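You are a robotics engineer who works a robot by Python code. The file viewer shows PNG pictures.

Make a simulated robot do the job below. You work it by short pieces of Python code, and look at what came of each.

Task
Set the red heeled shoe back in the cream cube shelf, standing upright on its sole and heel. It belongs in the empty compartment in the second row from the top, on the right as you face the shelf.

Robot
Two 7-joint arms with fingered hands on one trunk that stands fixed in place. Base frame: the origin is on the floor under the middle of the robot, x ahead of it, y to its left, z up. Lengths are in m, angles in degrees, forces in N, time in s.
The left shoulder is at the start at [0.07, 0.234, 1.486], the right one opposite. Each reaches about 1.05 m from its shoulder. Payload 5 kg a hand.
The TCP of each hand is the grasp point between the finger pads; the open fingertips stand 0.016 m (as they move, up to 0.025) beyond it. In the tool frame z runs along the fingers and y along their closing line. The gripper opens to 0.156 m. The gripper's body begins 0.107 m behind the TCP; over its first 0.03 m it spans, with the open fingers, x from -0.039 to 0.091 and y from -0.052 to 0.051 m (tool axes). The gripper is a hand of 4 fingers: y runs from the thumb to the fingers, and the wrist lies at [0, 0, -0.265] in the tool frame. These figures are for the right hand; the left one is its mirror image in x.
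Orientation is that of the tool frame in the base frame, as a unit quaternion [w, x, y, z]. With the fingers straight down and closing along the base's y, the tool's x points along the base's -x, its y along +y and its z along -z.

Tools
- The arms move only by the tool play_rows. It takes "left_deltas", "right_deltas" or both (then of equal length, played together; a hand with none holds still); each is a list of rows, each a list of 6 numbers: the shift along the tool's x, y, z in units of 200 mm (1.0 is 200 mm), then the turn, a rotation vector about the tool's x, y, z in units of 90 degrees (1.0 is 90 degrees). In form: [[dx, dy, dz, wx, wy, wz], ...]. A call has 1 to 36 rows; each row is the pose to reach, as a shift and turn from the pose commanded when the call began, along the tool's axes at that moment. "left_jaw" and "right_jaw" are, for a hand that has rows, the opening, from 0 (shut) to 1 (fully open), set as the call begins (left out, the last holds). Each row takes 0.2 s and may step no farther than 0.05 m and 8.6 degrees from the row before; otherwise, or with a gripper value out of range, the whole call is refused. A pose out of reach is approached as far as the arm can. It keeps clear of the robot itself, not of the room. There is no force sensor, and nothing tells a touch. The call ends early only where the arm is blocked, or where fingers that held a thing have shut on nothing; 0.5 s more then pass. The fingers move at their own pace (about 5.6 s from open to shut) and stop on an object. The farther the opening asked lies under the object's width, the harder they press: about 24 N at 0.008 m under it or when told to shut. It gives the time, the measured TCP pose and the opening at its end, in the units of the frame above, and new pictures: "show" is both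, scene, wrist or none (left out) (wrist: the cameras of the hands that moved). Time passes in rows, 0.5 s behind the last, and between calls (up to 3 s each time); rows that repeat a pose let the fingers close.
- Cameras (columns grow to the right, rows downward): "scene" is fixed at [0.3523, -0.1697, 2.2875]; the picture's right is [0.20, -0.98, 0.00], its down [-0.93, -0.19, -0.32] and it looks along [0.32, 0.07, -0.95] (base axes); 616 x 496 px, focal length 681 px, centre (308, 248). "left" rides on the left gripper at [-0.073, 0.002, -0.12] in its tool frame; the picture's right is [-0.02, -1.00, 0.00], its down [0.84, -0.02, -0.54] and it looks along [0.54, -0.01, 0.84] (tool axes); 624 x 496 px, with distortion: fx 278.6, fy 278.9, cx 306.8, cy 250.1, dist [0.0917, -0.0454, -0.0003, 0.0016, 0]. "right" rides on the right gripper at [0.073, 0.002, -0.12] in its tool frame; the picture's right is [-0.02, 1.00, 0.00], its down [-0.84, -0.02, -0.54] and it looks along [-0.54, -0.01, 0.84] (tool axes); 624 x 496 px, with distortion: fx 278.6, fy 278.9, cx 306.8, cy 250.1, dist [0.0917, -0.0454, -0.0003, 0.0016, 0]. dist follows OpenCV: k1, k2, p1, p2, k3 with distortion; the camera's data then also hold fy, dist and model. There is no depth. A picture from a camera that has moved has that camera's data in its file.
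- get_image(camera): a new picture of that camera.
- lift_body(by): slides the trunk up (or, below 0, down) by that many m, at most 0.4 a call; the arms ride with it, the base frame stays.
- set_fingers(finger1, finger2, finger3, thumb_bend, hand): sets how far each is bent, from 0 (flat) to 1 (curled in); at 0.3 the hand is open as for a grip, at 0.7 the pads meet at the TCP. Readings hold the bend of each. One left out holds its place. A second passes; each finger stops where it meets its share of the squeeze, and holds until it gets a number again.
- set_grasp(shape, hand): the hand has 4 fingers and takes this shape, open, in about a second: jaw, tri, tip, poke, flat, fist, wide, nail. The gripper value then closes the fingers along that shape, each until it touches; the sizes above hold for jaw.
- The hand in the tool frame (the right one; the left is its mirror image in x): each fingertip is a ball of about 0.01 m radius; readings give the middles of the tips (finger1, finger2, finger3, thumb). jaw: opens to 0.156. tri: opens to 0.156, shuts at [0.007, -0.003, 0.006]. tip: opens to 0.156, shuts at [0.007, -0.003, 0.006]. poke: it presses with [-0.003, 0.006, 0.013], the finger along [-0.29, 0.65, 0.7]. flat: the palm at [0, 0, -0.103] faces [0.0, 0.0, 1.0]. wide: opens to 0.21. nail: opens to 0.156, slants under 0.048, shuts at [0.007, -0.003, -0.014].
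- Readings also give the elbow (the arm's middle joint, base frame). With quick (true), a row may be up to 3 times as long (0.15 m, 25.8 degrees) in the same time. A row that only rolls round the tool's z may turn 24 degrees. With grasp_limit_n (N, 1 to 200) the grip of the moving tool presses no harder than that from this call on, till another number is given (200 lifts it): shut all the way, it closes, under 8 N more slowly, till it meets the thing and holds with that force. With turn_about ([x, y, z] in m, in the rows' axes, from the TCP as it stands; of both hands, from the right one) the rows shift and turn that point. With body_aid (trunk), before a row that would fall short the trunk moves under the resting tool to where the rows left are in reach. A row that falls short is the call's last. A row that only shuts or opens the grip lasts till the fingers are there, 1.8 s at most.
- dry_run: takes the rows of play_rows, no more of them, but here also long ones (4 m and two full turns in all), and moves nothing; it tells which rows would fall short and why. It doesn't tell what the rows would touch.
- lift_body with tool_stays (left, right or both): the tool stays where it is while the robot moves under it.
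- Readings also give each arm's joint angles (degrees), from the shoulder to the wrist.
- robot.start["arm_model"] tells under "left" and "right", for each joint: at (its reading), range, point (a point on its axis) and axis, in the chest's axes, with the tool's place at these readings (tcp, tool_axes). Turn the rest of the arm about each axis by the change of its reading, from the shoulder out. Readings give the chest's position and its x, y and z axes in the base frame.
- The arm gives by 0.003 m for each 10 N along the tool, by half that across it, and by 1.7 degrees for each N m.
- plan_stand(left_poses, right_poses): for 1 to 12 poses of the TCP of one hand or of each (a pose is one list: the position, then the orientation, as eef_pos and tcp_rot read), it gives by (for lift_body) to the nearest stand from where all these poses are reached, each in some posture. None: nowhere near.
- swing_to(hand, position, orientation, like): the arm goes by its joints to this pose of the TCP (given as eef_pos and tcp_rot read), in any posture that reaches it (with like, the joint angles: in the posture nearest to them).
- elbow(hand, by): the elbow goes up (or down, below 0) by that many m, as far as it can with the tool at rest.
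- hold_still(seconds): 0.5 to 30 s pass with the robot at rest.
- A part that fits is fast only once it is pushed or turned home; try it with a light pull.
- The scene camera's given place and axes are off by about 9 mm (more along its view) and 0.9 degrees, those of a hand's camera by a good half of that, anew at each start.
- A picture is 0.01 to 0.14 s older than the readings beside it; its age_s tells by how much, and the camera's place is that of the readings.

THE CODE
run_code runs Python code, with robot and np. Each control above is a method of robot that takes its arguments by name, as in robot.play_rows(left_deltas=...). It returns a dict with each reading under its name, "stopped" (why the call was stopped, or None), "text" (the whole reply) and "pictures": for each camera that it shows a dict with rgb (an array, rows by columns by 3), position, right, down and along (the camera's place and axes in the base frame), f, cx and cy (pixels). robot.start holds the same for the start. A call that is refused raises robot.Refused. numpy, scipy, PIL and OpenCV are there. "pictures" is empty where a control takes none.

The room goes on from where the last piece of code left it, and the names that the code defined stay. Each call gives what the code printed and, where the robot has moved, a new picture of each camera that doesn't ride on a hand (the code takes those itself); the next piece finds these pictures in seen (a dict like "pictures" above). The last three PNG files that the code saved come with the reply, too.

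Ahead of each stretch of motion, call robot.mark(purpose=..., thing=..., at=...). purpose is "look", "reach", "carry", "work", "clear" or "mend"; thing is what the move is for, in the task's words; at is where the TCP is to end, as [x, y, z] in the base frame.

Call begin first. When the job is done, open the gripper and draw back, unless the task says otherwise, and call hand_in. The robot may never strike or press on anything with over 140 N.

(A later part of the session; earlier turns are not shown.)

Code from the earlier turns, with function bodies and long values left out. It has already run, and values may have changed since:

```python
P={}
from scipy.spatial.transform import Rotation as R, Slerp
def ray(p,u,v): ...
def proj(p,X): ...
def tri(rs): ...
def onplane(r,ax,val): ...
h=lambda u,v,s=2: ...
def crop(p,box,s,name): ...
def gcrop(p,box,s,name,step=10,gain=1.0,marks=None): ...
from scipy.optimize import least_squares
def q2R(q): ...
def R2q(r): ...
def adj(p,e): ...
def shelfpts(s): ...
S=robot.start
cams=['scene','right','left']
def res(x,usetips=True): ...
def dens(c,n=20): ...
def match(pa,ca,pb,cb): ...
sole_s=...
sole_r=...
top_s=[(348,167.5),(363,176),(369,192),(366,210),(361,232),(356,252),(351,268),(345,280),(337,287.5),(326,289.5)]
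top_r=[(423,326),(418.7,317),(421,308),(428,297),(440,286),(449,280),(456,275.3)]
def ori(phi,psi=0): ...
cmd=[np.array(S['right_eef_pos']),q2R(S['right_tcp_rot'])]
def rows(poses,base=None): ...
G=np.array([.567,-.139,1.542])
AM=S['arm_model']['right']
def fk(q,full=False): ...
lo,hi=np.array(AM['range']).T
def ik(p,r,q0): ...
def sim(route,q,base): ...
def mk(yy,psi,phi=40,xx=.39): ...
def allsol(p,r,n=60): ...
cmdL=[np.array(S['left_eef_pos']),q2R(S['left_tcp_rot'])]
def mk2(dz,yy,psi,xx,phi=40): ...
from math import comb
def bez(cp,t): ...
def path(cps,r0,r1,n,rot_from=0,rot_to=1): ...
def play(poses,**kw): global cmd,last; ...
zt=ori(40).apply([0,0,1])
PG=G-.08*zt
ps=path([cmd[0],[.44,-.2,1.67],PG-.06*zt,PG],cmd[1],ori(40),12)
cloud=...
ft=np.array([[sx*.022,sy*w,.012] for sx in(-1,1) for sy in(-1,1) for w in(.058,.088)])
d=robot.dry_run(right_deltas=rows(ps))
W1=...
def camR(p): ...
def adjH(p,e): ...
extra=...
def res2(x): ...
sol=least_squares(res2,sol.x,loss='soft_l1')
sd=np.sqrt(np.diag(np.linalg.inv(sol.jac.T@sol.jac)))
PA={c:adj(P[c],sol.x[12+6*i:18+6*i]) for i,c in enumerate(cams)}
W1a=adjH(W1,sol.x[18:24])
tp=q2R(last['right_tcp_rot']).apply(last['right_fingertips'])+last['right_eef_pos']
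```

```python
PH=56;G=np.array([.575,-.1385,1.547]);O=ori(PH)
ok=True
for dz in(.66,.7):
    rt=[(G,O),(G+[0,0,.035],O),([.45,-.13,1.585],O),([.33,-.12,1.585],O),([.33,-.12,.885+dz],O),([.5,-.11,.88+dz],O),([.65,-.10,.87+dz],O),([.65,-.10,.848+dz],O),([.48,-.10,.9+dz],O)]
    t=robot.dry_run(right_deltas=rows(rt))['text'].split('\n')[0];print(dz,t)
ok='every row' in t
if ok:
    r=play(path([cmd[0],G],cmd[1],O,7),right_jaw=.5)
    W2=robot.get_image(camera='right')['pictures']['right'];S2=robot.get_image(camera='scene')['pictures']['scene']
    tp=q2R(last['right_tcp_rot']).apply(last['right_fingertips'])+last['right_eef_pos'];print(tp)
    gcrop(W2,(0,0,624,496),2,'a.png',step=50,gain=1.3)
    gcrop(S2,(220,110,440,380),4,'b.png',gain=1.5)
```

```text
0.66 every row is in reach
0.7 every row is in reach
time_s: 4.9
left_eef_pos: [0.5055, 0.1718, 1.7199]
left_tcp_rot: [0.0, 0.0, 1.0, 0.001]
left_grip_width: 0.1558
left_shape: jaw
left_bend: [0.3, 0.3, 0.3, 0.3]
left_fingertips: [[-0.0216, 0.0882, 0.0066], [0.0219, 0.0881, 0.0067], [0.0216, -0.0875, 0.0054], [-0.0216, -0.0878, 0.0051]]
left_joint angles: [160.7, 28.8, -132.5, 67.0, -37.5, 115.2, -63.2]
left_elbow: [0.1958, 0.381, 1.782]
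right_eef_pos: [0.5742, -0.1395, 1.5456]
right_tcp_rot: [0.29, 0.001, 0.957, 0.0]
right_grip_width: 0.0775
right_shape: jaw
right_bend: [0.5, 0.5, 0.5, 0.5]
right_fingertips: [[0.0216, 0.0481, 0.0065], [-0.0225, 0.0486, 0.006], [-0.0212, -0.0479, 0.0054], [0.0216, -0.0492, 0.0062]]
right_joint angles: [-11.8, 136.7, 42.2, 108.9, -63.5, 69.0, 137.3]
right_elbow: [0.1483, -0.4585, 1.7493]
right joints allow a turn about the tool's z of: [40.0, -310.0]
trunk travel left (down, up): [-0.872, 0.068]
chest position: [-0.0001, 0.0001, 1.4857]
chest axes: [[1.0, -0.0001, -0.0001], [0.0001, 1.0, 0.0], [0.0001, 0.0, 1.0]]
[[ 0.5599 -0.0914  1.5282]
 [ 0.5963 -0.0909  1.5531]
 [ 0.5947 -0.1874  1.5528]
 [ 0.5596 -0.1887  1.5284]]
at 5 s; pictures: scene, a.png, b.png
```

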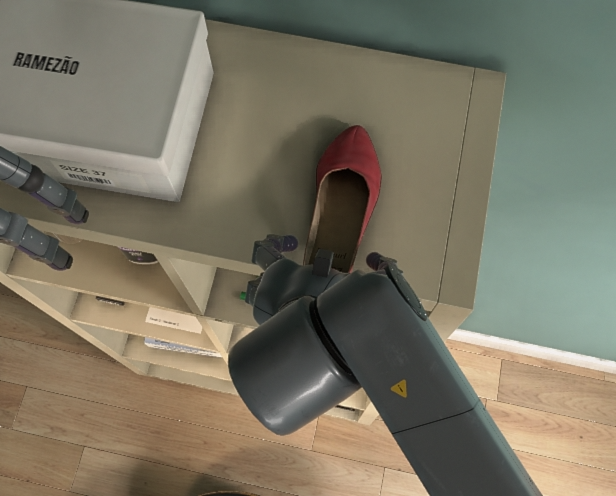

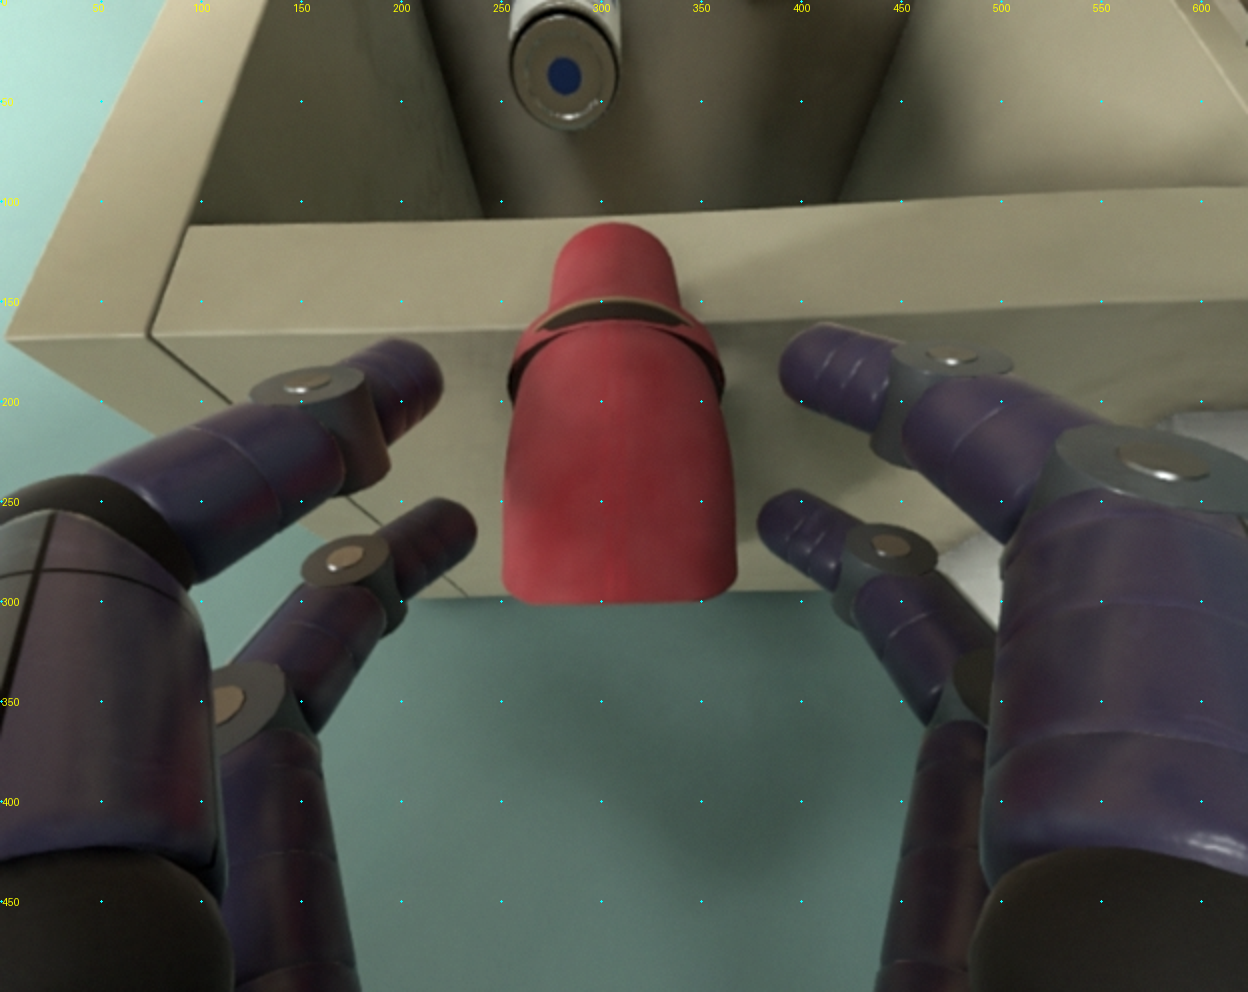

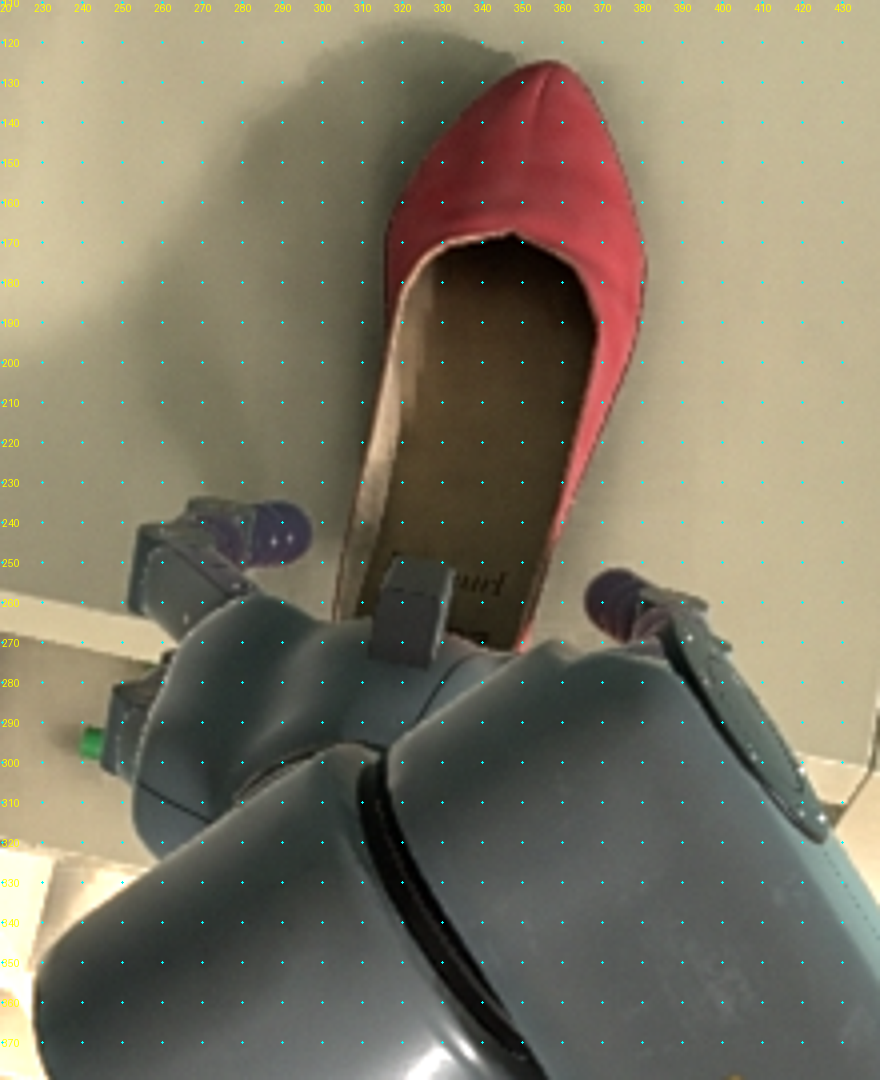

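```python
def frames(q):
    T=np.eye(4);out=[]
    for i in range(7):
        a=np.array(AM['axis'][i]);a=a/np.linalg.norm(a);p=np.array(AM['point'][i])
        out.append((T[:3,:3]@p+T[:3,3]+[0,0,1.486],T[:3,:3]@a))
        M=np.eye(4);M[:3,:3]=R.from_rotvec(a*np.radians(q[i]-AM['at'][i])).as_matrix();M[:3,3]=p-M[:3,:3]@p
        T=T@M
    return out
q=np.array(last['right_joint angles']);F=frames(q);w,a=F[5];print(w,a,F[4],F[3])
X,e=tri([(w,a),ray(PA['scene'],407,290)]);print(X,e,(X-w)@a)
def circ(c,a,r):
    u=np.cross(a,[0,0,1]);u/=np.linalg.norm(u);v=np.cross(a,u);t=np.linspace(0,2*np.pi,40)[:,None]
    return c+r*(np.cos(t)*u+np.sin(t)*v)
sg=np.sign((X-w)@a);s_out=(X-w)@a
m=np.concatenate([circ(w+a*s_out,a,.03),circ(w+a*(s_out-sg*.012),a,.04),circ(w+a*sg*.04,a,.042),circ(w-a*sg*.035,a,.04)])
gcrop(S2,(200,220,560,496),3,'a.png',step=20,gain=1.5,marks=proj(PA['scene'],m))
print('bracket',[q2R(last['right_tcp_rot']).inv().apply(onplane(ray(PA['scene'],324,250),2,z)-last['right_eef_pos']) for z in(1.66,1.68,1.7,1.72)])
```

```text
[ 0.4281 -0.139   1.7662] [-0.6106  0.6794 -0.4069] (array([ 0.2606, -0.3819,  1.7787]), array([0.727 , 0.6846, 0.0525])) (array([ 0.149 , -0.4584,  1.7463]), array([-0.5536,  0.5392,  0.6346]))
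[ 0.4907 -0.2084  1.8079] [0.0003, 0.0003] -0.10232088663983142
bracket [array([-0.0514,  0.0027, -0.1032]), array([-0.0567,  0.0017, -0.1237]), array([-0.0621,  0.0007, -0.1442]), array([-0.0674, -0.0004, -0.1647])]
at 5 s; pictures: a.png
```

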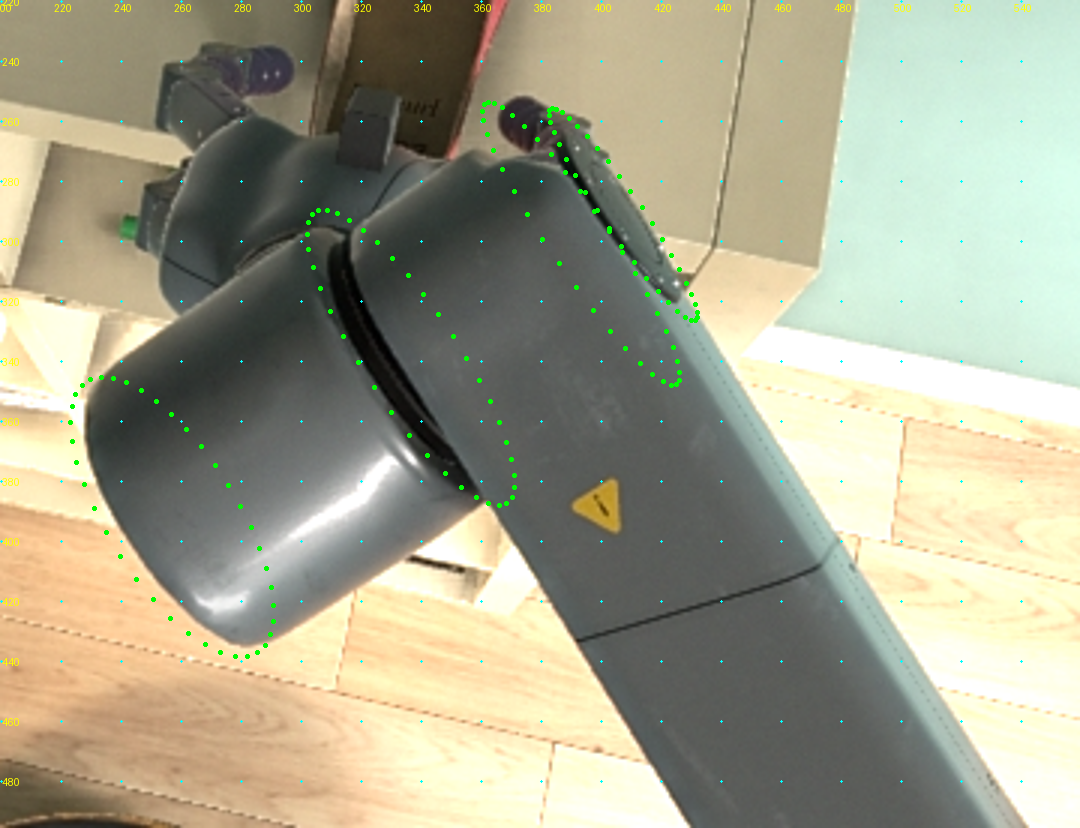

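```python
def housing(q):
    F=frames(q);w,a=F[5]
    return np.concatenate([circ(w-a*.103,a,.029),circ(w-a*.09,a,.033),circ(w-a*.08,a,.037),circ(w-a*.04,a,.04),circ(w+a*.035,a,.04)])
def ikj(p,r,q0,j2):
    f=lambda q:(lambda a:np.r_[(a[0]-p)*1000,(a[1]*r.inv()).as_rotvec(degrees=True)*3,(q[1]-j2)*.3])(fk(q))
    s=least_squares(f,np.clip(q0,lo+.01,hi-.01),bounds=(lo,hi));return s.x,np.linalg.norm(s.fun[:6])
def boxd(Pn,a,b): return np.min(np.linalg.norm(np.maximum(np.maximum(np.array(a)-Pn,Pn-np.array(b)),0),axis=1))
def clear(q,dz):
    H=housing(q)-[0,0,dz]
    return round(H[:,0].max(),3),round(boxd(H,[.5815,-.31,1.113],[.91,.47,1.137]),3),round(boxd(H,[.5815,-.314,0],[.91,-.271,1.5]),3)
print(clear(q,0))
for dz in(.7,.8):
    for yy,psi in((-.10,0),(-.139,0),(-.17,0),(-.17,15),(-.18,25)):
        for j2 in(125,135,145):
            qq,e=ikj(np.array([.64,yy,.848+dz]),ori(PH,psi),q,j2);print(dz,yy,psi,np.round(qq),round(e,1),clear(qq,dz))
```

```text
(np.float64(0.514), np.float64(0.601), np.float64(0.288))
0.7 -0.1 0 [-56. 136.  90.  96. -90.  90. 142.] 0.3 (np.float64(0.581), np.float64(0.003), np.float64(0.091))
0.7 -0.1 0 [-56. 136.  90.  96. -90.  90. 142.] 0.0 (np.float64(0.581), np.float64(0.002), np.float64(0.091))
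0.7 -0.1 0 [-23. 145.  48.  97. -64.  67. 137.] 0.0 (np.float64(0.577), np.float64(0.007), np.float64(0.089))
0.7 -0.139 0 [-56. 131.  90.  98. -90.  90. 139.] 0.2 (np.float64(0.579), np.float64(0.005), np.float64(0.054))
0.7 -0.139 0 [-31. 135.  59.  98. -74.  75. 137.] 0.0 (np.float64(0.577), np.float64(0.007), np.float64(0.054))
0.7 -0.139 0 [-15. 145.  37.  99. -58.  63. 131.] 0.0 (np.float64(0.572), np.float64(0.012), np.float64(0.053))
0.7 -0.17 0 [-56. 127.  90.  99. -90.  90. 136.] 0.0 (np.float64(0.576), np.float64(0.008), np.float64(0.029))
0.7 -0.17 0 [-22. 135.  47. 100. -69.  70. 132.] 0.0 (np.float64(0.573), np.float64(0.011), np.float64(0.029))
0.7 -0.17 0 [-10. 145.  29. 101. -54.  60. 126.] 0.0 (np.float64(0.567), np.float64(0.018), np.float64(0.029))
0.7 -0.17 15 [-35. 125.  63.  99. -73.  74. 116.] 0.0 (np.float64(0.581), np.float64(0.009), np.float64(0.001))
0.7 -0.17 15 [-15. 135.  35. 100. -56.  61. 110.] 0.0 (np.float64(0.575), np.float64(0.017), np.float64(0.007))
0.7 -0.17 15 [ -6. 145.  21. 102. -41.  53. 101.] 0.0 (np.float64(0.566), np.float64(0.028), np.float64(0.016))
0.7 -0.18 25 [-26. 125.  49.  99. -61.  67. 100.] 0.0 (np.float64(0.586), np.float64(0.016), np.float64(0.0))
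0.7 -0.18 25 [-11. 135.  28. 100. -46.  57.  92.] 0.0 (np.float64(0.578), np.float64(0.025), np.float64(0.006))
0.7 -0.18 25 [ -4. 145.  15. 102. -31.  51.  83.] 0.0 (np.float64(0.567), np.float64(0.035), np.float64(0.015))
0.8 -0.1 0 [-48. 142.  89.  84. -84.  95. 136.] 0.4 (np.float64(0.576), np.float64(0.008), np.float64(0.088))
0.8 -0.1 0 [-48. 142.  89.  84. -84.  95. 136.] 0.2 (np.float64(0.576), np.float64(0.008), np.float64(0.088))
0.8 -0.1 0 [-29. 145.  63.  84. -67.  82. 132.] 0.0 (np.float64(0.574), np.float64(0.011), np.float64(0.087))
0.8 -0.139 0 [-48. 137.  89.  85. -84.  95. 133.] 0.3 (np.float64(0.573), np.float64(0.011), np.float64(0.053))
0.8 -0.139 0 [-48. 137.  89.  85. -84.  95. 133.] 0.1 (np.float64(0.574), np.float64(0.01), np.float64(0.053))
0.8 -0.139 0 [-18. 145.  48.  87. -58.  76. 126.] 0.0 (np.float64(0.568), np.float64(0.017), np.float64(0.053))
0.8 -0.17 0 [-48. 133.  89.  86. -85.  95. 130.] 0.2 (np.float64(0.571), np.float64(0.013), np.float64(0.029))
0.8 -0.17 0 [-33. 135.  69.  87. -74.  87. 128.] 0.0 (np.float64(0.57), np.float64(0.015), np.float64(0.029))
0.8 -0.17 0 [-13. 145.  39.  88. -53.  73. 121.] 0.0 (np.float64(0.563), np.float64(0.023), np.float64(0.029))
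0.8 -0.17 15 [-48. 130.  88.  86. -78.  90. 114.] 0.1 (np.float64(0.579), np.float64(0.012), np.float64(0.003))
0.8 -0.17 15 [-22. 135.  52.  88. -58.  76. 108.] 0.0 (np.float64(0.573), np.float64(0.018), np.float64(0.008))
0.8 -0.17 15 [ -8. 145.  30.  90. -40.  66. 100.] 0.0 (np.float64(0.564), np.float64(0.03), np.float64(0.017))
0.8 -0.18 25 [-49. 127.  87.  85. -73.  88. 101.] 0.1 (np.float64(0.588), np.float64(0.013), np.float64(0.0))
0.8 -0.18 25 [-17. 135.  43.  87. -48.  72.  92.] 0.0 (np.float64(0.578), np.float64(0.024), np.float64(0.005))
0.8 -0.18 25 [ -6. 145.  24.  89. -31.  64.  84.] 0.0 (np.float64(0.568), np.float64(0.034), np.float64(0.014))
at 5 s; pictures: none, as the robot has not moved
```

```python
def ike(p,r,q0,ez):
    def f(q):
        a=fk(q,True);return np.r_[(a[0]-p)*1000,(a[1]*r.inv()).as_rotvec(degrees=True)*3,(a[2][3][2]-ez)*50,(q-q0)*.003]
    s=least_squares(f,np.clip(q0,lo+.01,hi-.01),bounds=(lo,hi));return s.x,np.linalg.norm(s.fun[:6])
for ph in(56,50):
  for dz in(.55,.62,.7):
    qq=q.copy()
    for ez in(1.75,1.65,1.55,1.45,1.35,1.25):
        qq,e=ike(np.array([.64,-.13,.848+dz]),ori(ph),qq,ez);print(ph,dz,np.round(fk(qq,True)[2][3],2),np.round(qq),round(e,1),[float(v) for v in clear(qq,dz)])
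```

```text
56 0.55 [ 0.21 -0.42  1.75] [-23. 145.  34. 110. -72.  50. 145.] 0.0 [0.583, 0.001, 0.066]
56 0.55 [ 0.26 -0.48  1.65] [-45. 130.  61. 110. -90.  68. 148.] 0.0 [0.585, 0.0, 0.068]
56 0.55 [ 0.28 -0.5   1.58] [ -66.  126.   85.  110. -100.   79.  147.] 0.0 [0.585, 0.0, 0.067]
56 0.55 [ 0.28 -0.5   1.58] [ -66.  126.   85.  110. -100.   79.  147.] 0.2 [0.584, 0.0, 0.067]
56 0.55 [ 0.28 -0.5   1.58] [ -66.  126.   85.  110. -100.   79.  147.] 0.3 [0.584, 0.0, 0.067]
56 0.55 [ 0.28 -0.5   1.58] [ -66.  126.   85.  110. -100.   79.  147.] 0.5 [0.584, 0.0, 0.066]
56 0.62 [ 0.2  -0.43  1.75] [-21. 143.  38. 106. -67.  58. 139.] 0.0 [0.579, 0.004, 0.063]
56 0.62 [ 0.26 -0.48  1.65] [-47. 130.  70. 105. -87.  76. 144.] 0.0 [0.582, 0.001, 0.065]
56 0.62 [ 0.29 -0.49  1.59] [-66. 128.  93. 105. -97.  87. 143.] 0.1 [0.582, 0.002, 0.065]
56 0.62 [ 0.29 -0.49  1.59] [-66. 128.  93. 105. -97.  87. 143.] 0.2 [0.582, 0.002, 0.064]
56 0.62 [ 0.29 -0.49  1.59] [-66. 128.  93. 105. -97.  87. 143.] 0.3 [0.582, 0.002, 0.064]
56 0.62 [ 0.29 -0.49  1.59] [-66. 128.  93. 105. -97.  87. 143.] 0.5 [0.582, 0.002, 0.064]
56 0.7 [ 0.19 -0.43  1.75] [-21. 142.  45.  99. -64.  67. 134.] 0.0 [0.575, 0.009, 0.061]
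56 0.7 [ 0.27 -0.47  1.65] [-50. 132.  82.  98. -86.  86. 139.] 0.0 [0.579, 0.004, 0.063]
56 0.7 [ 0.31 -0.47  1.6 ] [-66. 132. 102.  98. -96.  95. 139.] 0.1 [0.579, 0.005, 0.063]
56 0.7 [ 0.31 -0.47  1.6 ] [-66. 132. 102.  98. -96.  95. 139.] 0.2 [0.579, 0.005, 0.062]
56 0.7 [ 0.3  -0.47  1.6 ] [-66. 132. 102.  98. -96.  95. 139.] 0.3 [0.579, 0.005, 0.062]
56 0.7 [ 0.3  -0.47  1.6 ] [-66. 132. 102.  98. -96.  95. 139.] 0.5 [0.579, 0.005, 0.062]
50 0.55 [ 0.2  -0.43  1.75] [-22. 144.  34. 114. -81.  47. 154.] 0.0 [0.562, 0.024, 0.083]
50 0.55 [ 0.25 -0.49  1.65] [-44. 129.  60. 114. -97.  65. 154.] 0.0 [0.562, 0.024, 0.083]
50 0.55 [ 0.28 -0.51  1.57] [ -66.  124.   84.  115. -106.   77.  151.] 0.0 [0.56, 0.025, 0.081]
50 0.55 [ 0.28 -0.51  1.57] [ -66.  124.   84.  115. -106.   77.  151.] 0.2 [0.56, 0.025, 0.081]
50 0.55 [ 0.28 -0.51  1.57] [ -66.  124.   84.  115. -106.   77.  151.] 0.4 [0.56, 0.025, 0.081]
50 0.55 [ 0.27 -0.51  1.57] [ -66.  124.   84.  115. -106.   77.  151.] 0.5 [0.56, 0.026, 0.081]
50 0.62 [ 0.19 -0.44  1.75] [-19. 142.  38. 110. -75.  54. 146.] 0.0 [0.557, 0.028, 0.078]
50 0.62 [ 0.25 -0.49  1.65] [-45. 128.  69. 110. -93.  73. 148.] 0.0 [0.559, 0.027, 0.079]
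50 0.62 [ 0.28 -0.5   1.58] [ -66.  126.   93.  110. -102.   84.  147.] 0.0 [0.558, 0.028, 0.079]
50 0.62 [ 0.28 -0.5   1.58] [ -66.  126.   93.  110. -102.   84.  147.] 0.2 [0.558, 0.028, 0.079]
50 0.62 [ 0.28 -0.5   1.58] [ -66.  126.   93.  110. -102.   84.  146.] 0.4 [0.558, 0.028, 0.078]
50 0.62 [ 0.28 -0.5   1.58] [ -66.  126.   93.  110. -102.   84.  146.] 0.5 [0.558, 0.028, 0.078]
50 0.7 [ 0.18 -0.44  1.75] [-18. 140.  44. 104. -70.  62. 139.] 0.0 [0.553, 0.033, 0.076]
50 0.7 [ 0.26 -0.48  1.65] [-48. 130.  80. 103. -90.  82. 142.] 0.0 [0.555, 0.03, 0.077]
50 0.7 [ 0.29 -0.48  1.59] [ -66.  130.  102.  103. -100.   92.  142.] 0.1 [0.555, 0.031, 0.077]
50 0.7 [ 0.29 -0.48  1.59] [ -66.  130.  102.  103. -100.   92.  142.] 0.2 [0.555, 0.031, 0.077]
50 0.7 [ 0.29 -0.48  1.59] [ -66.  130.  102.  103. -100.   92.  142.] 0.3 [0.555, 0.031, 0.076]
50 0.7 [ 0.29 -0.48  1.59] [ -66.  130.  102.  103. -100.   92.  142.] 0.5 [0.554, 0.031, 0.076]
at 5 s; pictures: none, as the robot has not moved
```

```python
PH=51;O=ori(PH);G=np.array([.5705,-.138,1.5477])
robot.mark(purpose='reach',thing='red heeled shoe',at=[float(v) for v in G])
ps=path([cmd[0],G],cmd[1],O,2)+[(G,O)]*6
r=play(ps,right_jaw=0)
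W3=robot.get_image(camera='right')['pictures']['right'];S3=robot.get_image(camera='scene')['pictures']['scene'];R3=last
tp=q2R(last['right_tcp_rot']).apply(last['right_fingertips'])+last['right_eef_pos'];print(tp)
gcrop(W3,(0,0,624,496),2,'a.png',step=50,gain=1.3)
gcrop(S3,(220,110,440,380),4,'b.png',gain=1.5)
```

```text
time_s: 6.9
left_eef_pos: [0.5056, 0.1717, 1.7199]
left_tcp_rot: [0.0, 0.0, 1.0, 0.001]
left_grip_width: 0.1558
left_shape: jaw
left_bend: [0.3, 0.3, 0.3, 0.3]
left_fingertips: [[-0.0216, 0.0882, 0.0066], [0.0219, 0.0881, 0.0067], [0.0216, -0.0875, 0.0054], [-0.0216, -0.0878, 0.0051]]
left_joint angles: [160.7, 28.8, -132.4, 67.1, -37.5, 115.2, -63.2]
left_elbow: [0.1949, 0.3811, 1.7783]
right_eef_pos: [0.5714, -0.1389, 1.5463]
right_tcp_rot: [0.334, -0.001, 0.943, -0.001]
right_grip_width: 0.0441
right_shape: jaw
right_bend: [0.6, 0.58, 0.58, 0.59]
right_fingertips: [[0.0223, 0.0305, 0.0064], [-0.0219, 0.0336, 0.006], [-0.0222, -0.0333, 0.0061], [0.0223, -0.0293, 0.0067]]
right_joint angles: [-8.7, 135.4, 41.3, 113.4, -67.9, 65.6, 141.1]
right_elbow: [0.1331, -0.4661, 1.7444]
right joints allow a turn about the tool's z of: [30.0, -310.0]
trunk travel left (down, up): [-0.872, 0.068]
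chest position: [0.0, -0.0, 1.4858]
chest axes: [[1.0, 0.0, -0.0002], [0.0, 1.0, 0.0001], [0.0002, -0.0001, 1.0]]
[[ 0.5581 -0.1085  1.5272]
 [ 0.5922 -0.1053  1.5553]
 [ 0.5925 -0.1722  1.5556]
 [ 0.5583 -0.1683  1.5271]]
at 7 s; pictures: scene, a.png, b.png
```

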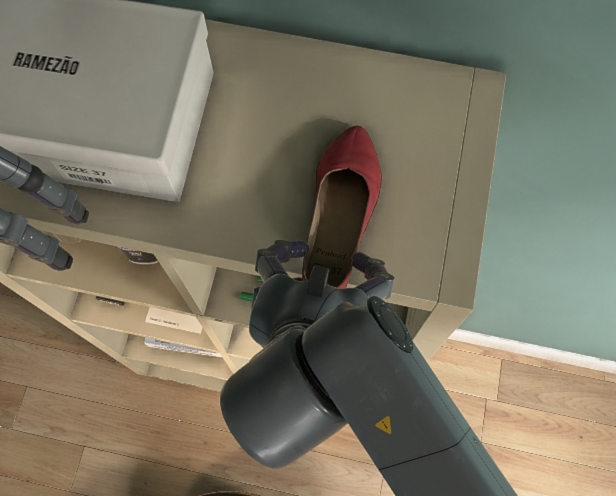

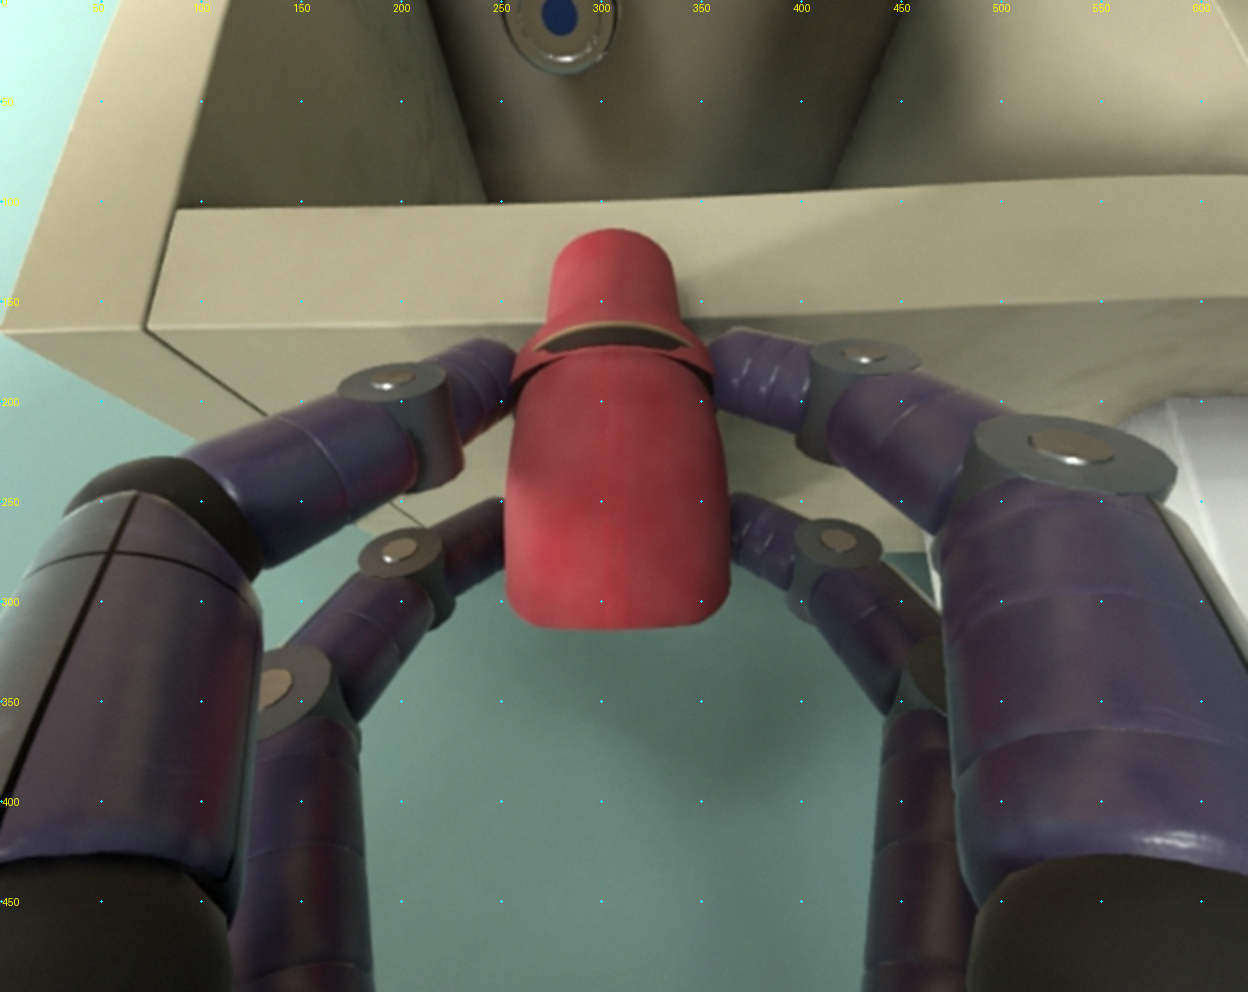

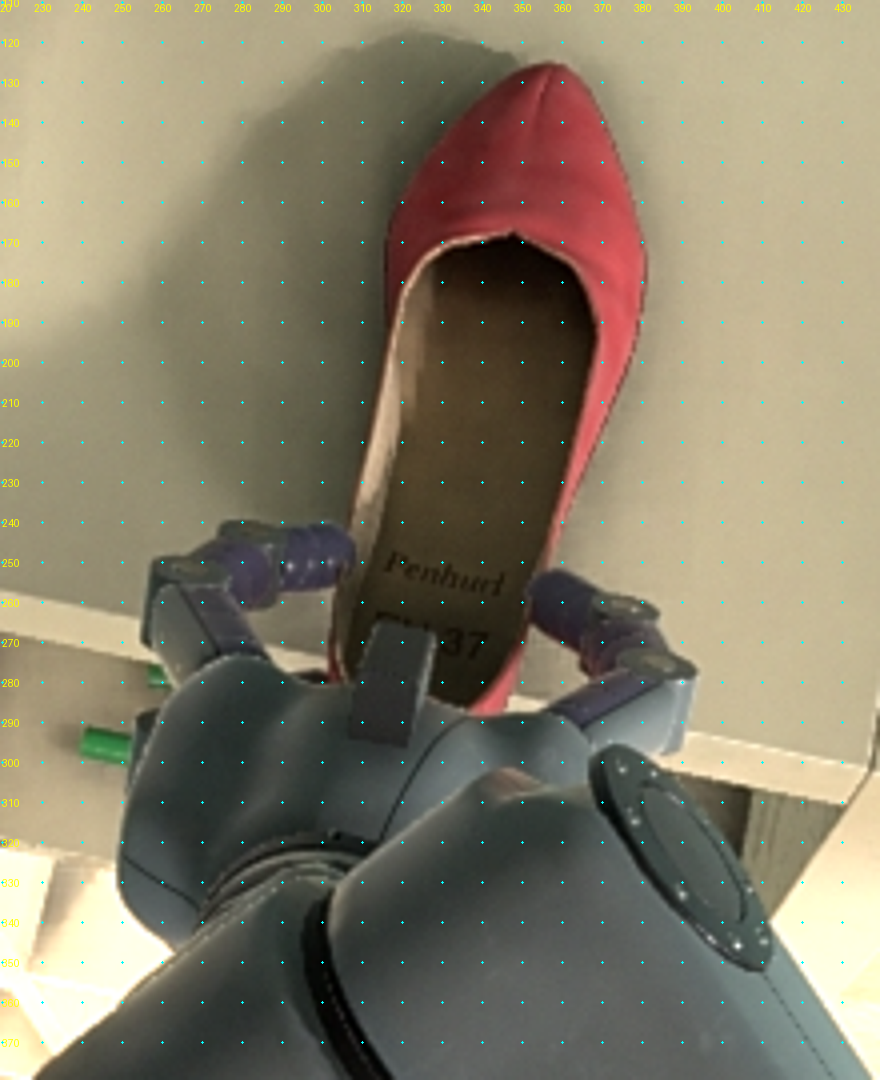

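```python
robot.mark(purpose='carry',thing='red heeled shoe',at=[.64,-.12,.85])
r=play(path([cmd[0],G+[0,0,.03]],O,O,4))
W4=robot.get_image(camera='right')['pictures']['right'];S4=robot.get_image(camera='scene')['pictures']['scene']
toe0=onplane(ray(PA['scene'],357.5,124.7),2,1.513)
d=np.array(last['right_eef_pos'])-R3['right_eef_pos'];print(toe0,d,proj(PA['scene'],toe0+d))
gcrop(W4,(0,0,624,496),2,'a.png',step=50,gain=1.3)
gcrop(S4,(220,100,440,370),4,'b.png',gain=1.5,marks=proj(PA['scene'],toe0+d))
```

```text
time_s: 8.1
left_eef_pos: [0.506, 0.1718, 1.7197]
left_tcp_rot: [0.0, 0.0, 1.0, 0.001]
left_grip_width: 0.1558
left_shape: jaw
left_bend: [0.3, 0.3, 0.3, 0.3]
left_fingertips: [[-0.0216, 0.0882, 0.0066], [0.0219, 0.0881, 0.0067], [0.0216, -0.0875, 0.0054], [-0.0216, -0.0878, 0.0051]]
left_joint angles: [160.7, 28.8, -132.4, 67.1, -37.5, 115.2, -63.2]
left_elbow: [0.1949, 0.3811, 1.7783]
right_eef_pos: [0.5717, -0.1381, 1.5761]
right_tcp_rot: [0.332, 0.0, 0.943, -0.001]
right_grip_width: 0.0441
right_shape: jaw
right_bend: [0.6, 0.58, 0.58, 0.59]
right_fingertips: [[0.0223, 0.0305, 0.0064], [-0.0219, 0.0336, 0.006], [-0.0222, -0.0333, 0.0061], [0.0223, -0.0293, 0.0067]]
right_joint angles: [-7.8, 136.2, 42.4, 110.1, -65.1, 68.1, 138.4]
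right_elbow: [0.1307, -0.4605, 1.7494]
right joints allow a turn about the tool's z of: [40.0, -310.0]
trunk travel left (down, up): [-0.872, 0.068]
chest position: [0.0003, 0.0001, 1.4858]
chest axes: [[1.0, 0.0, -0.0005], [0.0, 1.0, 0.0], [0.0005, 0.0, 1.0]]
[ 0.7845 -0.137   1.513 ] [0.0003 0.0008 0.0298] [[358.5148 112.0962]]
at 8 s; pictures: scene, a.png, b.png
```

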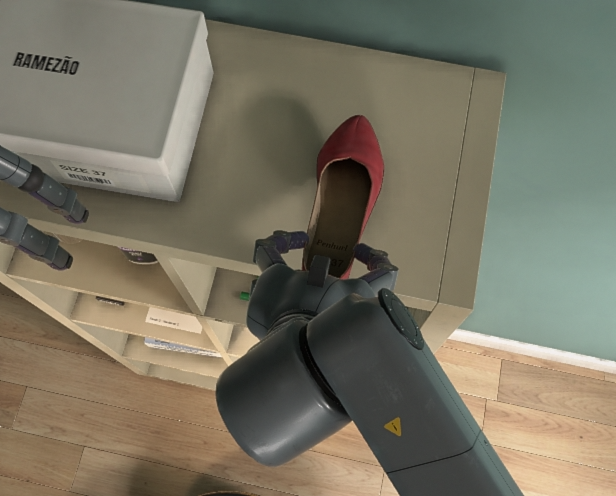

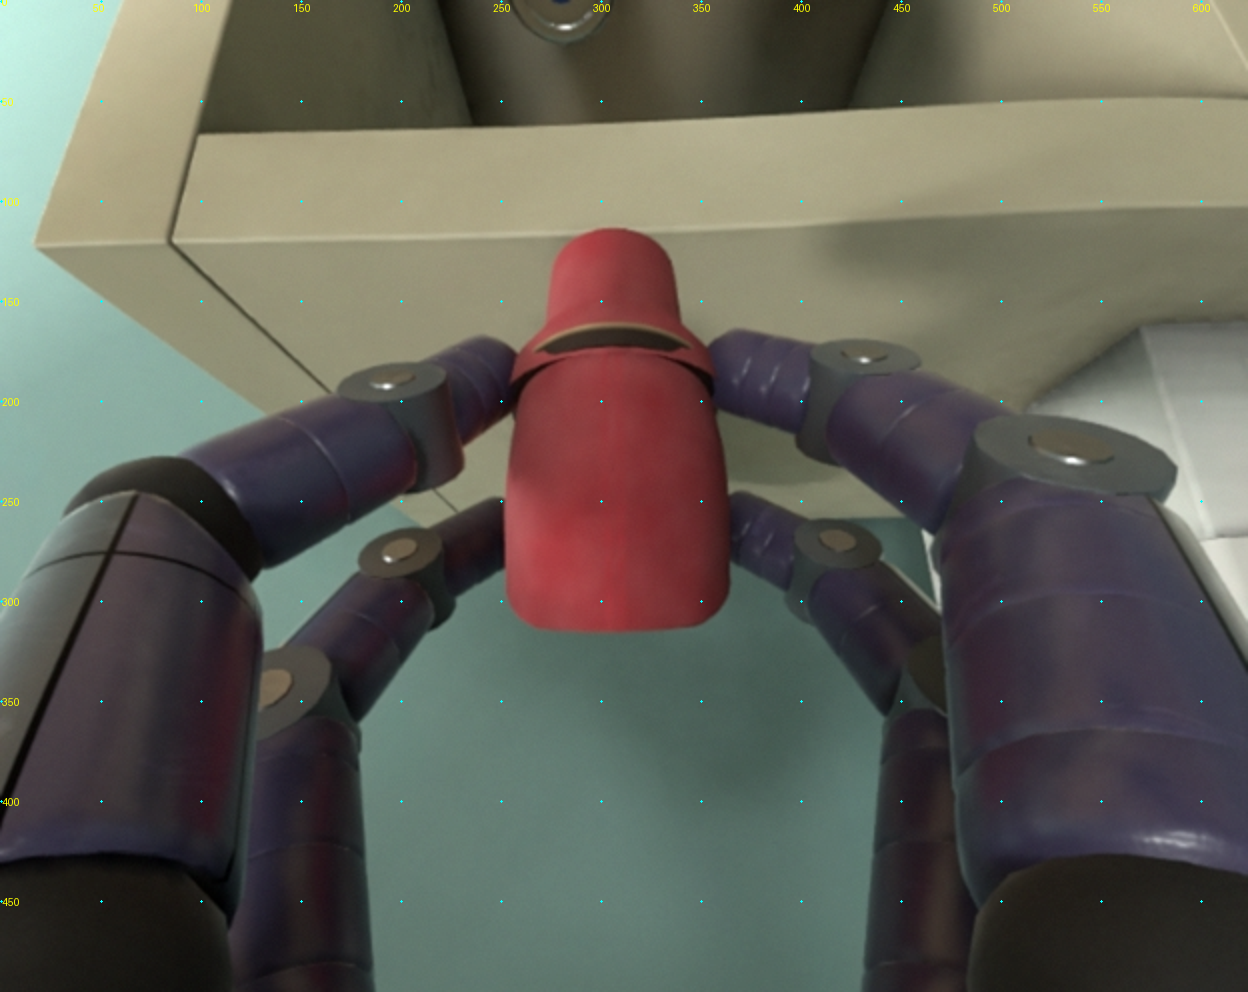

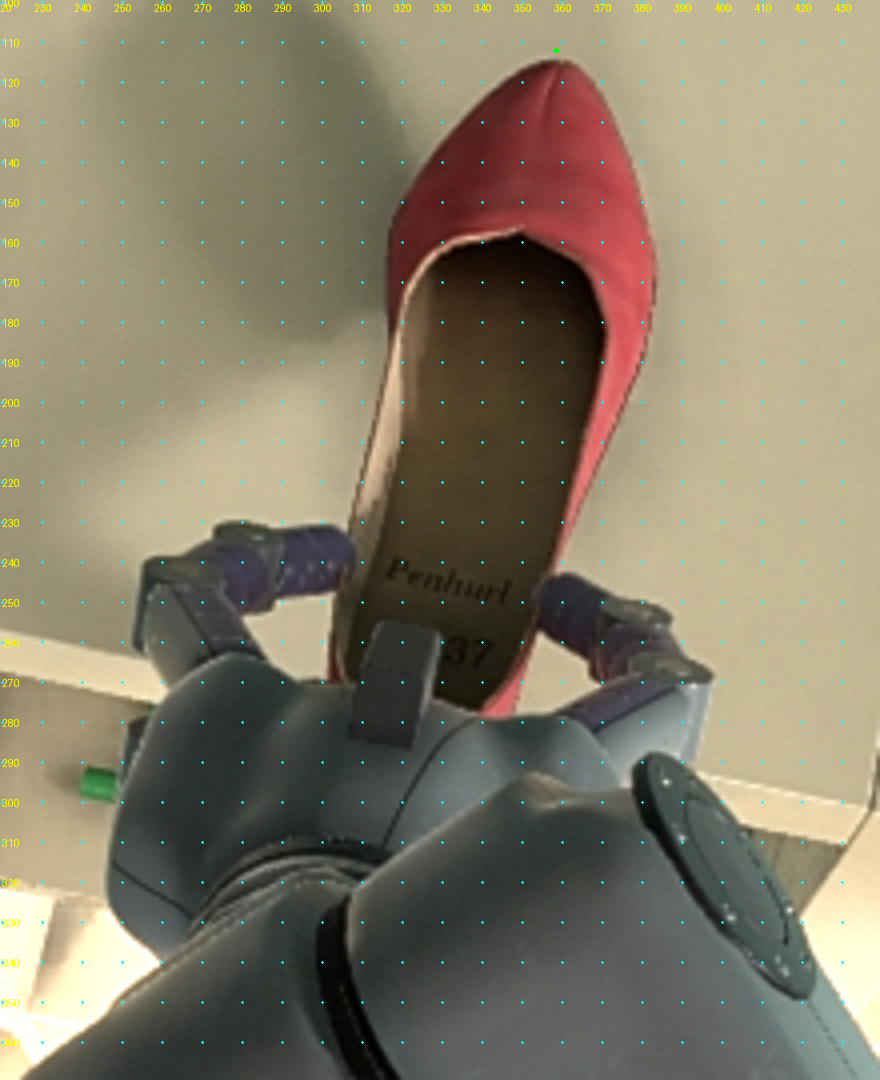

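```python
B=np.array([.33,-.125,1.595])
ps=path([cmd[0],[.48,-.133,1.595],B],O,O,12)
cmdL=[np.array(last['left_eef_pos']),q2R(last['left_tcp_rot'])]
pl=path([cmdL[0],cmdL[0]+[-.05,0,0]],cmdL[1],ori(81),12)
d=robot.dry_run(right_deltas=rows(ps),left_deltas=rows(pl,cmdL));print(d['text'])
d2=robot.dry_run(right_deltas=rows(ps+[([.5,-.125,1.58],O),([.64,-.125,1.565],O),([.64,-.125,1.549],O),([.5,-.125,1.62],O)]));print(d2['text'])
if 'every row' in d['text'] and 'every row' in d2['text']:
    r=play(ps,left_deltas=rows(pl,cmdL))
    W5=robot.get_image(camera='right')['pictures']['right'];S5=robot.get_image(camera='scene')['pictures']['scene']
    d=np.array(last['right_eef_pos'])-R3['right_eef_pos'];print(toe0+d)
    gcrop(W5,(0,0,624,496),2,'a.png',step=50,gain=1.3)
    gcrop(S5,(0,0,616,496),2,'b.png',step=50,gain=1.2,marks=proj(PA['scene'],toe0+d))
```

```text
every row is in reach
left fingertips at the last pose, as now bent (base frame): [[0.479, 0.259, 1.717], [0.436, 0.259, 1.71], [0.436, 0.083, 1.71], [0.479, 0.083, 1.717]]
right fingertips at the last pose, as now bent (base frame): [[0.317, -0.096, 1.575], [0.352, -0.091, 1.603], [0.352, -0.158, 1.603], [0.317, -0.155, 1.576]]
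every row is in reach
right fingertips at the last pose, as now bent (base frame): [[0.487, -0.096, 1.6], [0.522, -0.091, 1.628], [0.522, -0.158, 1.628], [0.487, -0.155, 1.6]]
time_s: 11.0
left_eef_pos: [0.4546, 0.1718, 1.7187]
left_tcp_rot: [0.079, -0.001, 0.997, -0.002]
left_grip_width: 0.1558
left_shape: jaw
left_bend: [0.3, 0.3, 0.3, 0.3]
left_fingertips: [[-0.0216, 0.0882, 0.0066], [0.0219, 0.0881, 0.0067], [0.0216, -0.0875, 0.0054], [-0.0216, -0.0878, 0.0051]]
left_joint angles: [162.1, 40.5, -118.5, 81.3, -47.0, 112.9, -52.2]
left_elbow: [0.1735, 0.4363, 1.7537]
right_eef_pos: [0.3312, -0.1261, 1.5941]
right_tcp_rot: [0.332, 0.001, 0.943, -0.001]
right_grip_width: 0.0441
right_shape: jaw
right_bend: [0.6, 0.58, 0.58, 0.59]
right_fingertips: [[0.0223, 0.0305, 0.0064], [-0.0219, 0.0336, 0.006], [-0.0222, -0.0333, 0.0061], [0.0223, -0.0293, 0.0067]]
right_joint angles: [15.4, 122.7, 52.0, 131.1, -52.2, 87.1, 151.0]
right_elbow: [0.0322, -0.5161, 1.6957]
left joints allow a turn about the tool's z of: [120.0, -220.0]
right joints allow a turn about the tool's z of: [40.0, -330.0]
trunk travel left (down, up): [-0.872, 0.068]
chest position: [-0.0004, 0.0002, 1.4862]
chest axes: [[1.0, 0.0, 0.0001], [0.0, 1.0, -0.0001], [-0.0001, 0.0001, 1.0]]
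[ 0.5443 -0.1242  1.5608]
at 11 s; pictures: scene, a.png, b.png
```

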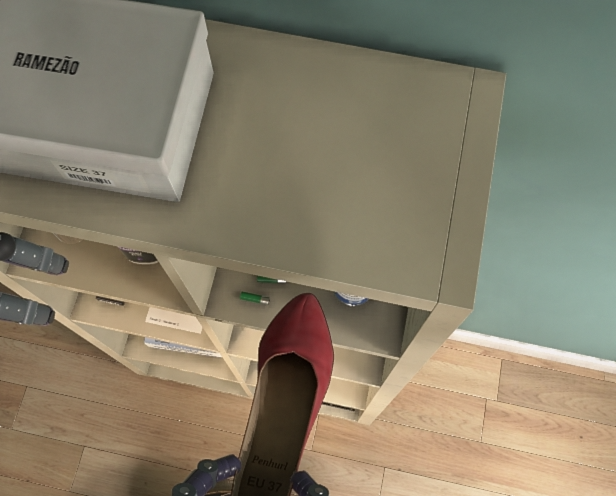

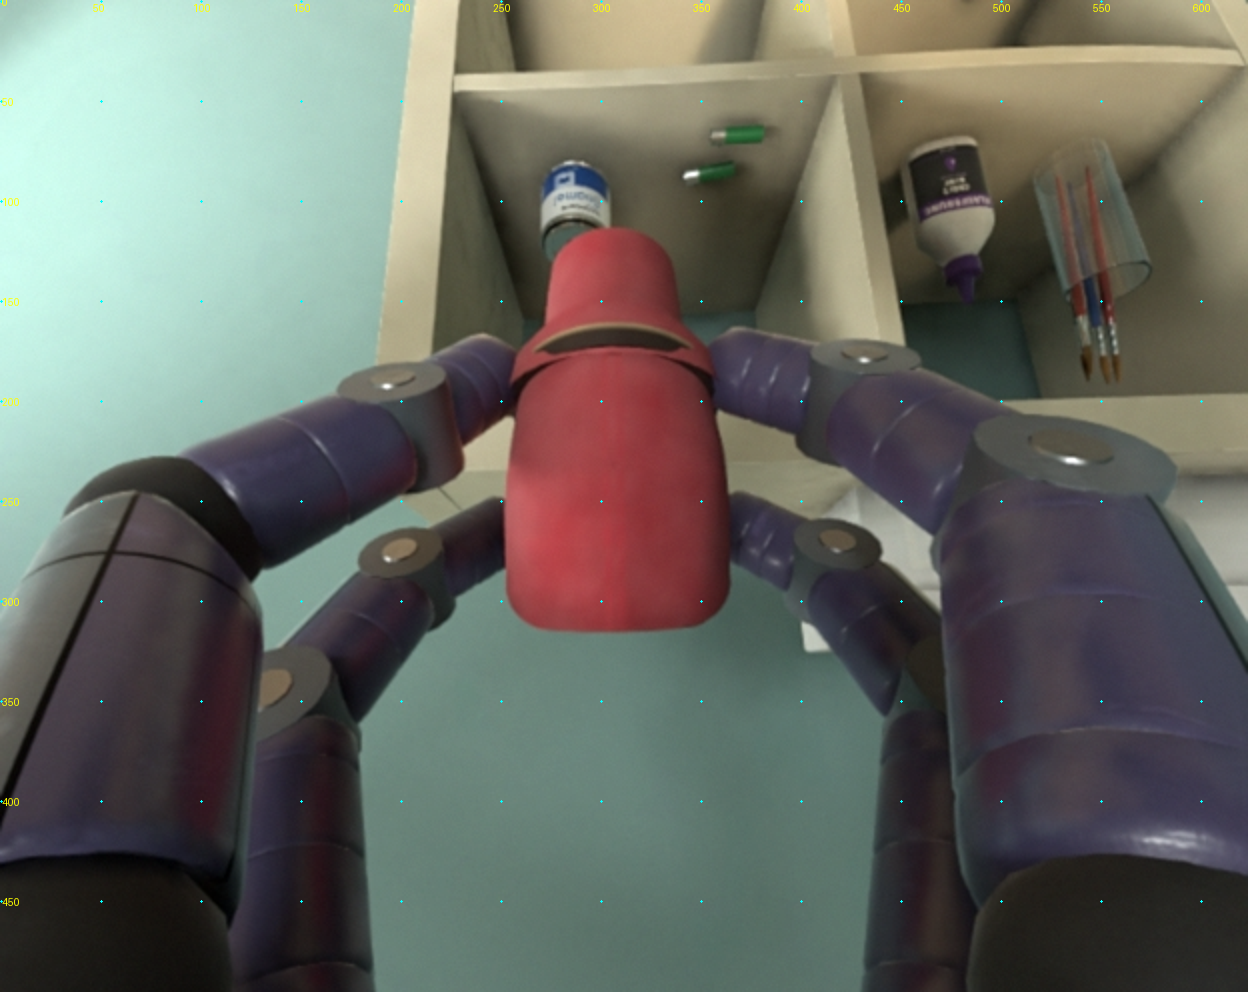

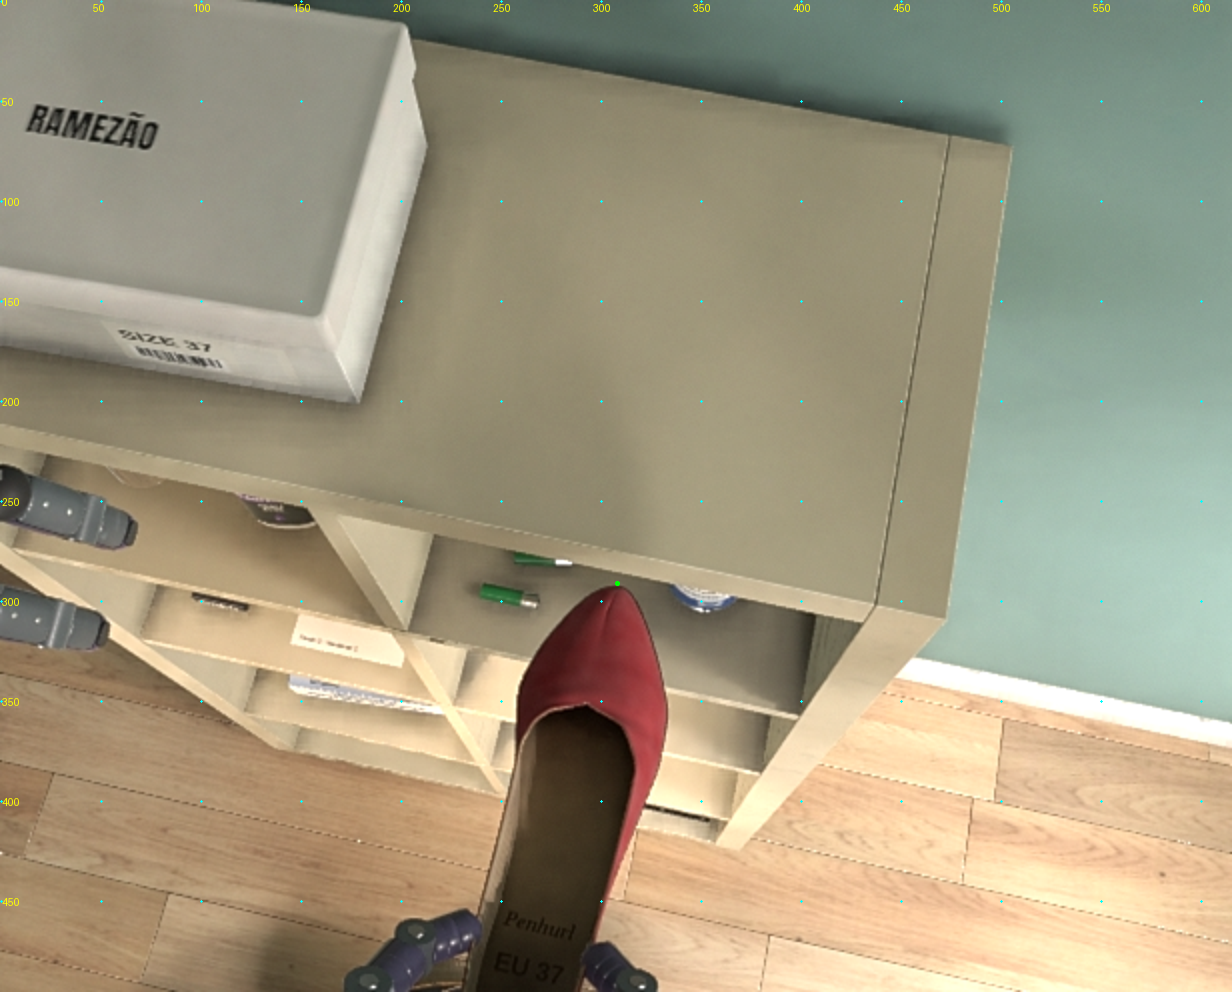

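```python
r=robot.lift_body(by=-.35);print(r['stopped'],r['right_eef_pos'],r['left_eef_pos'],r['right_grip_width'])
W6=robot.get_image(camera='right')['pictures']['right']
if r['stopped'] is None and abs(r['right_grip_width']-.044)<.003:
    r=robot.lift_body(by=-.35);print(r['text'])
last=r
W7=robot.get_image(camera='right')['pictures']['right'];S7=robot.get_image(camera='scene')['pictures']['scene'];print(S7['position'])
gcrop(W6,(0,0,624,496),2,'a.png',step=50,gain=1.2)
gcrop(W7,(0,0,624,496),2,'b.png',step=50,gain=1.2)
```

```text
None [0.3327, -0.126, 1.2451] [0.4566, 0.1721, 1.3693] 0.0441
time_s: 20.6
left_eef_pos: [0.4577, 0.1708, 1.0188]
left_tcp_rot: [0.078, -0.001, 0.997, -0.001]
left_grip_width: 0.1558
left_shape: jaw
left_bend: [0.3, 0.3, 0.3, 0.3]
left_fingertips: [[-0.0216, 0.0882, 0.0066], [0.0219, 0.0881, 0.0067], [0.0216, -0.0875, 0.0054], [-0.0216, -0.0878, 0.0051]]
left_joint angles: [162.3, 40.2, -118.9, 81.0, -46.8, 112.9, -52.4]
left_elbow: [0.1726, 0.4384, 1.0541]
right_eef_pos: [0.331, -0.1247, 0.8945]
right_tcp_rot: [0.332, 0.001, 0.943, -0.001]
right_grip_width: 0.0441
right_shape: jaw
right_bend: [0.6, 0.58, 0.58, 0.59]
right_fingertips: [[0.0223, 0.0305, 0.0064], [-0.0219, 0.0336, 0.006], [-0.0222, -0.0333, 0.0061], [0.0223, -0.0293, 0.0067]]
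right_joint angles: [15.4, 122.7, 52.1, 130.9, -52.1, 87.2, 150.9]
right_elbow: [0.0311, -0.5172, 0.9957]
trunk travel left (down, up): [-0.172, 0.768]
chest position: [-0.0002, -0.0012, 0.7855]
chest axes: [[1.0, 0.0, -0.0002], [0.0, 1.0, 0.0001], [0.0002, -0.0001, 1.0]]
[ 0.3523 -0.1697  2.2875]
at 21 s; pictures: scene, a.png, b.png
```

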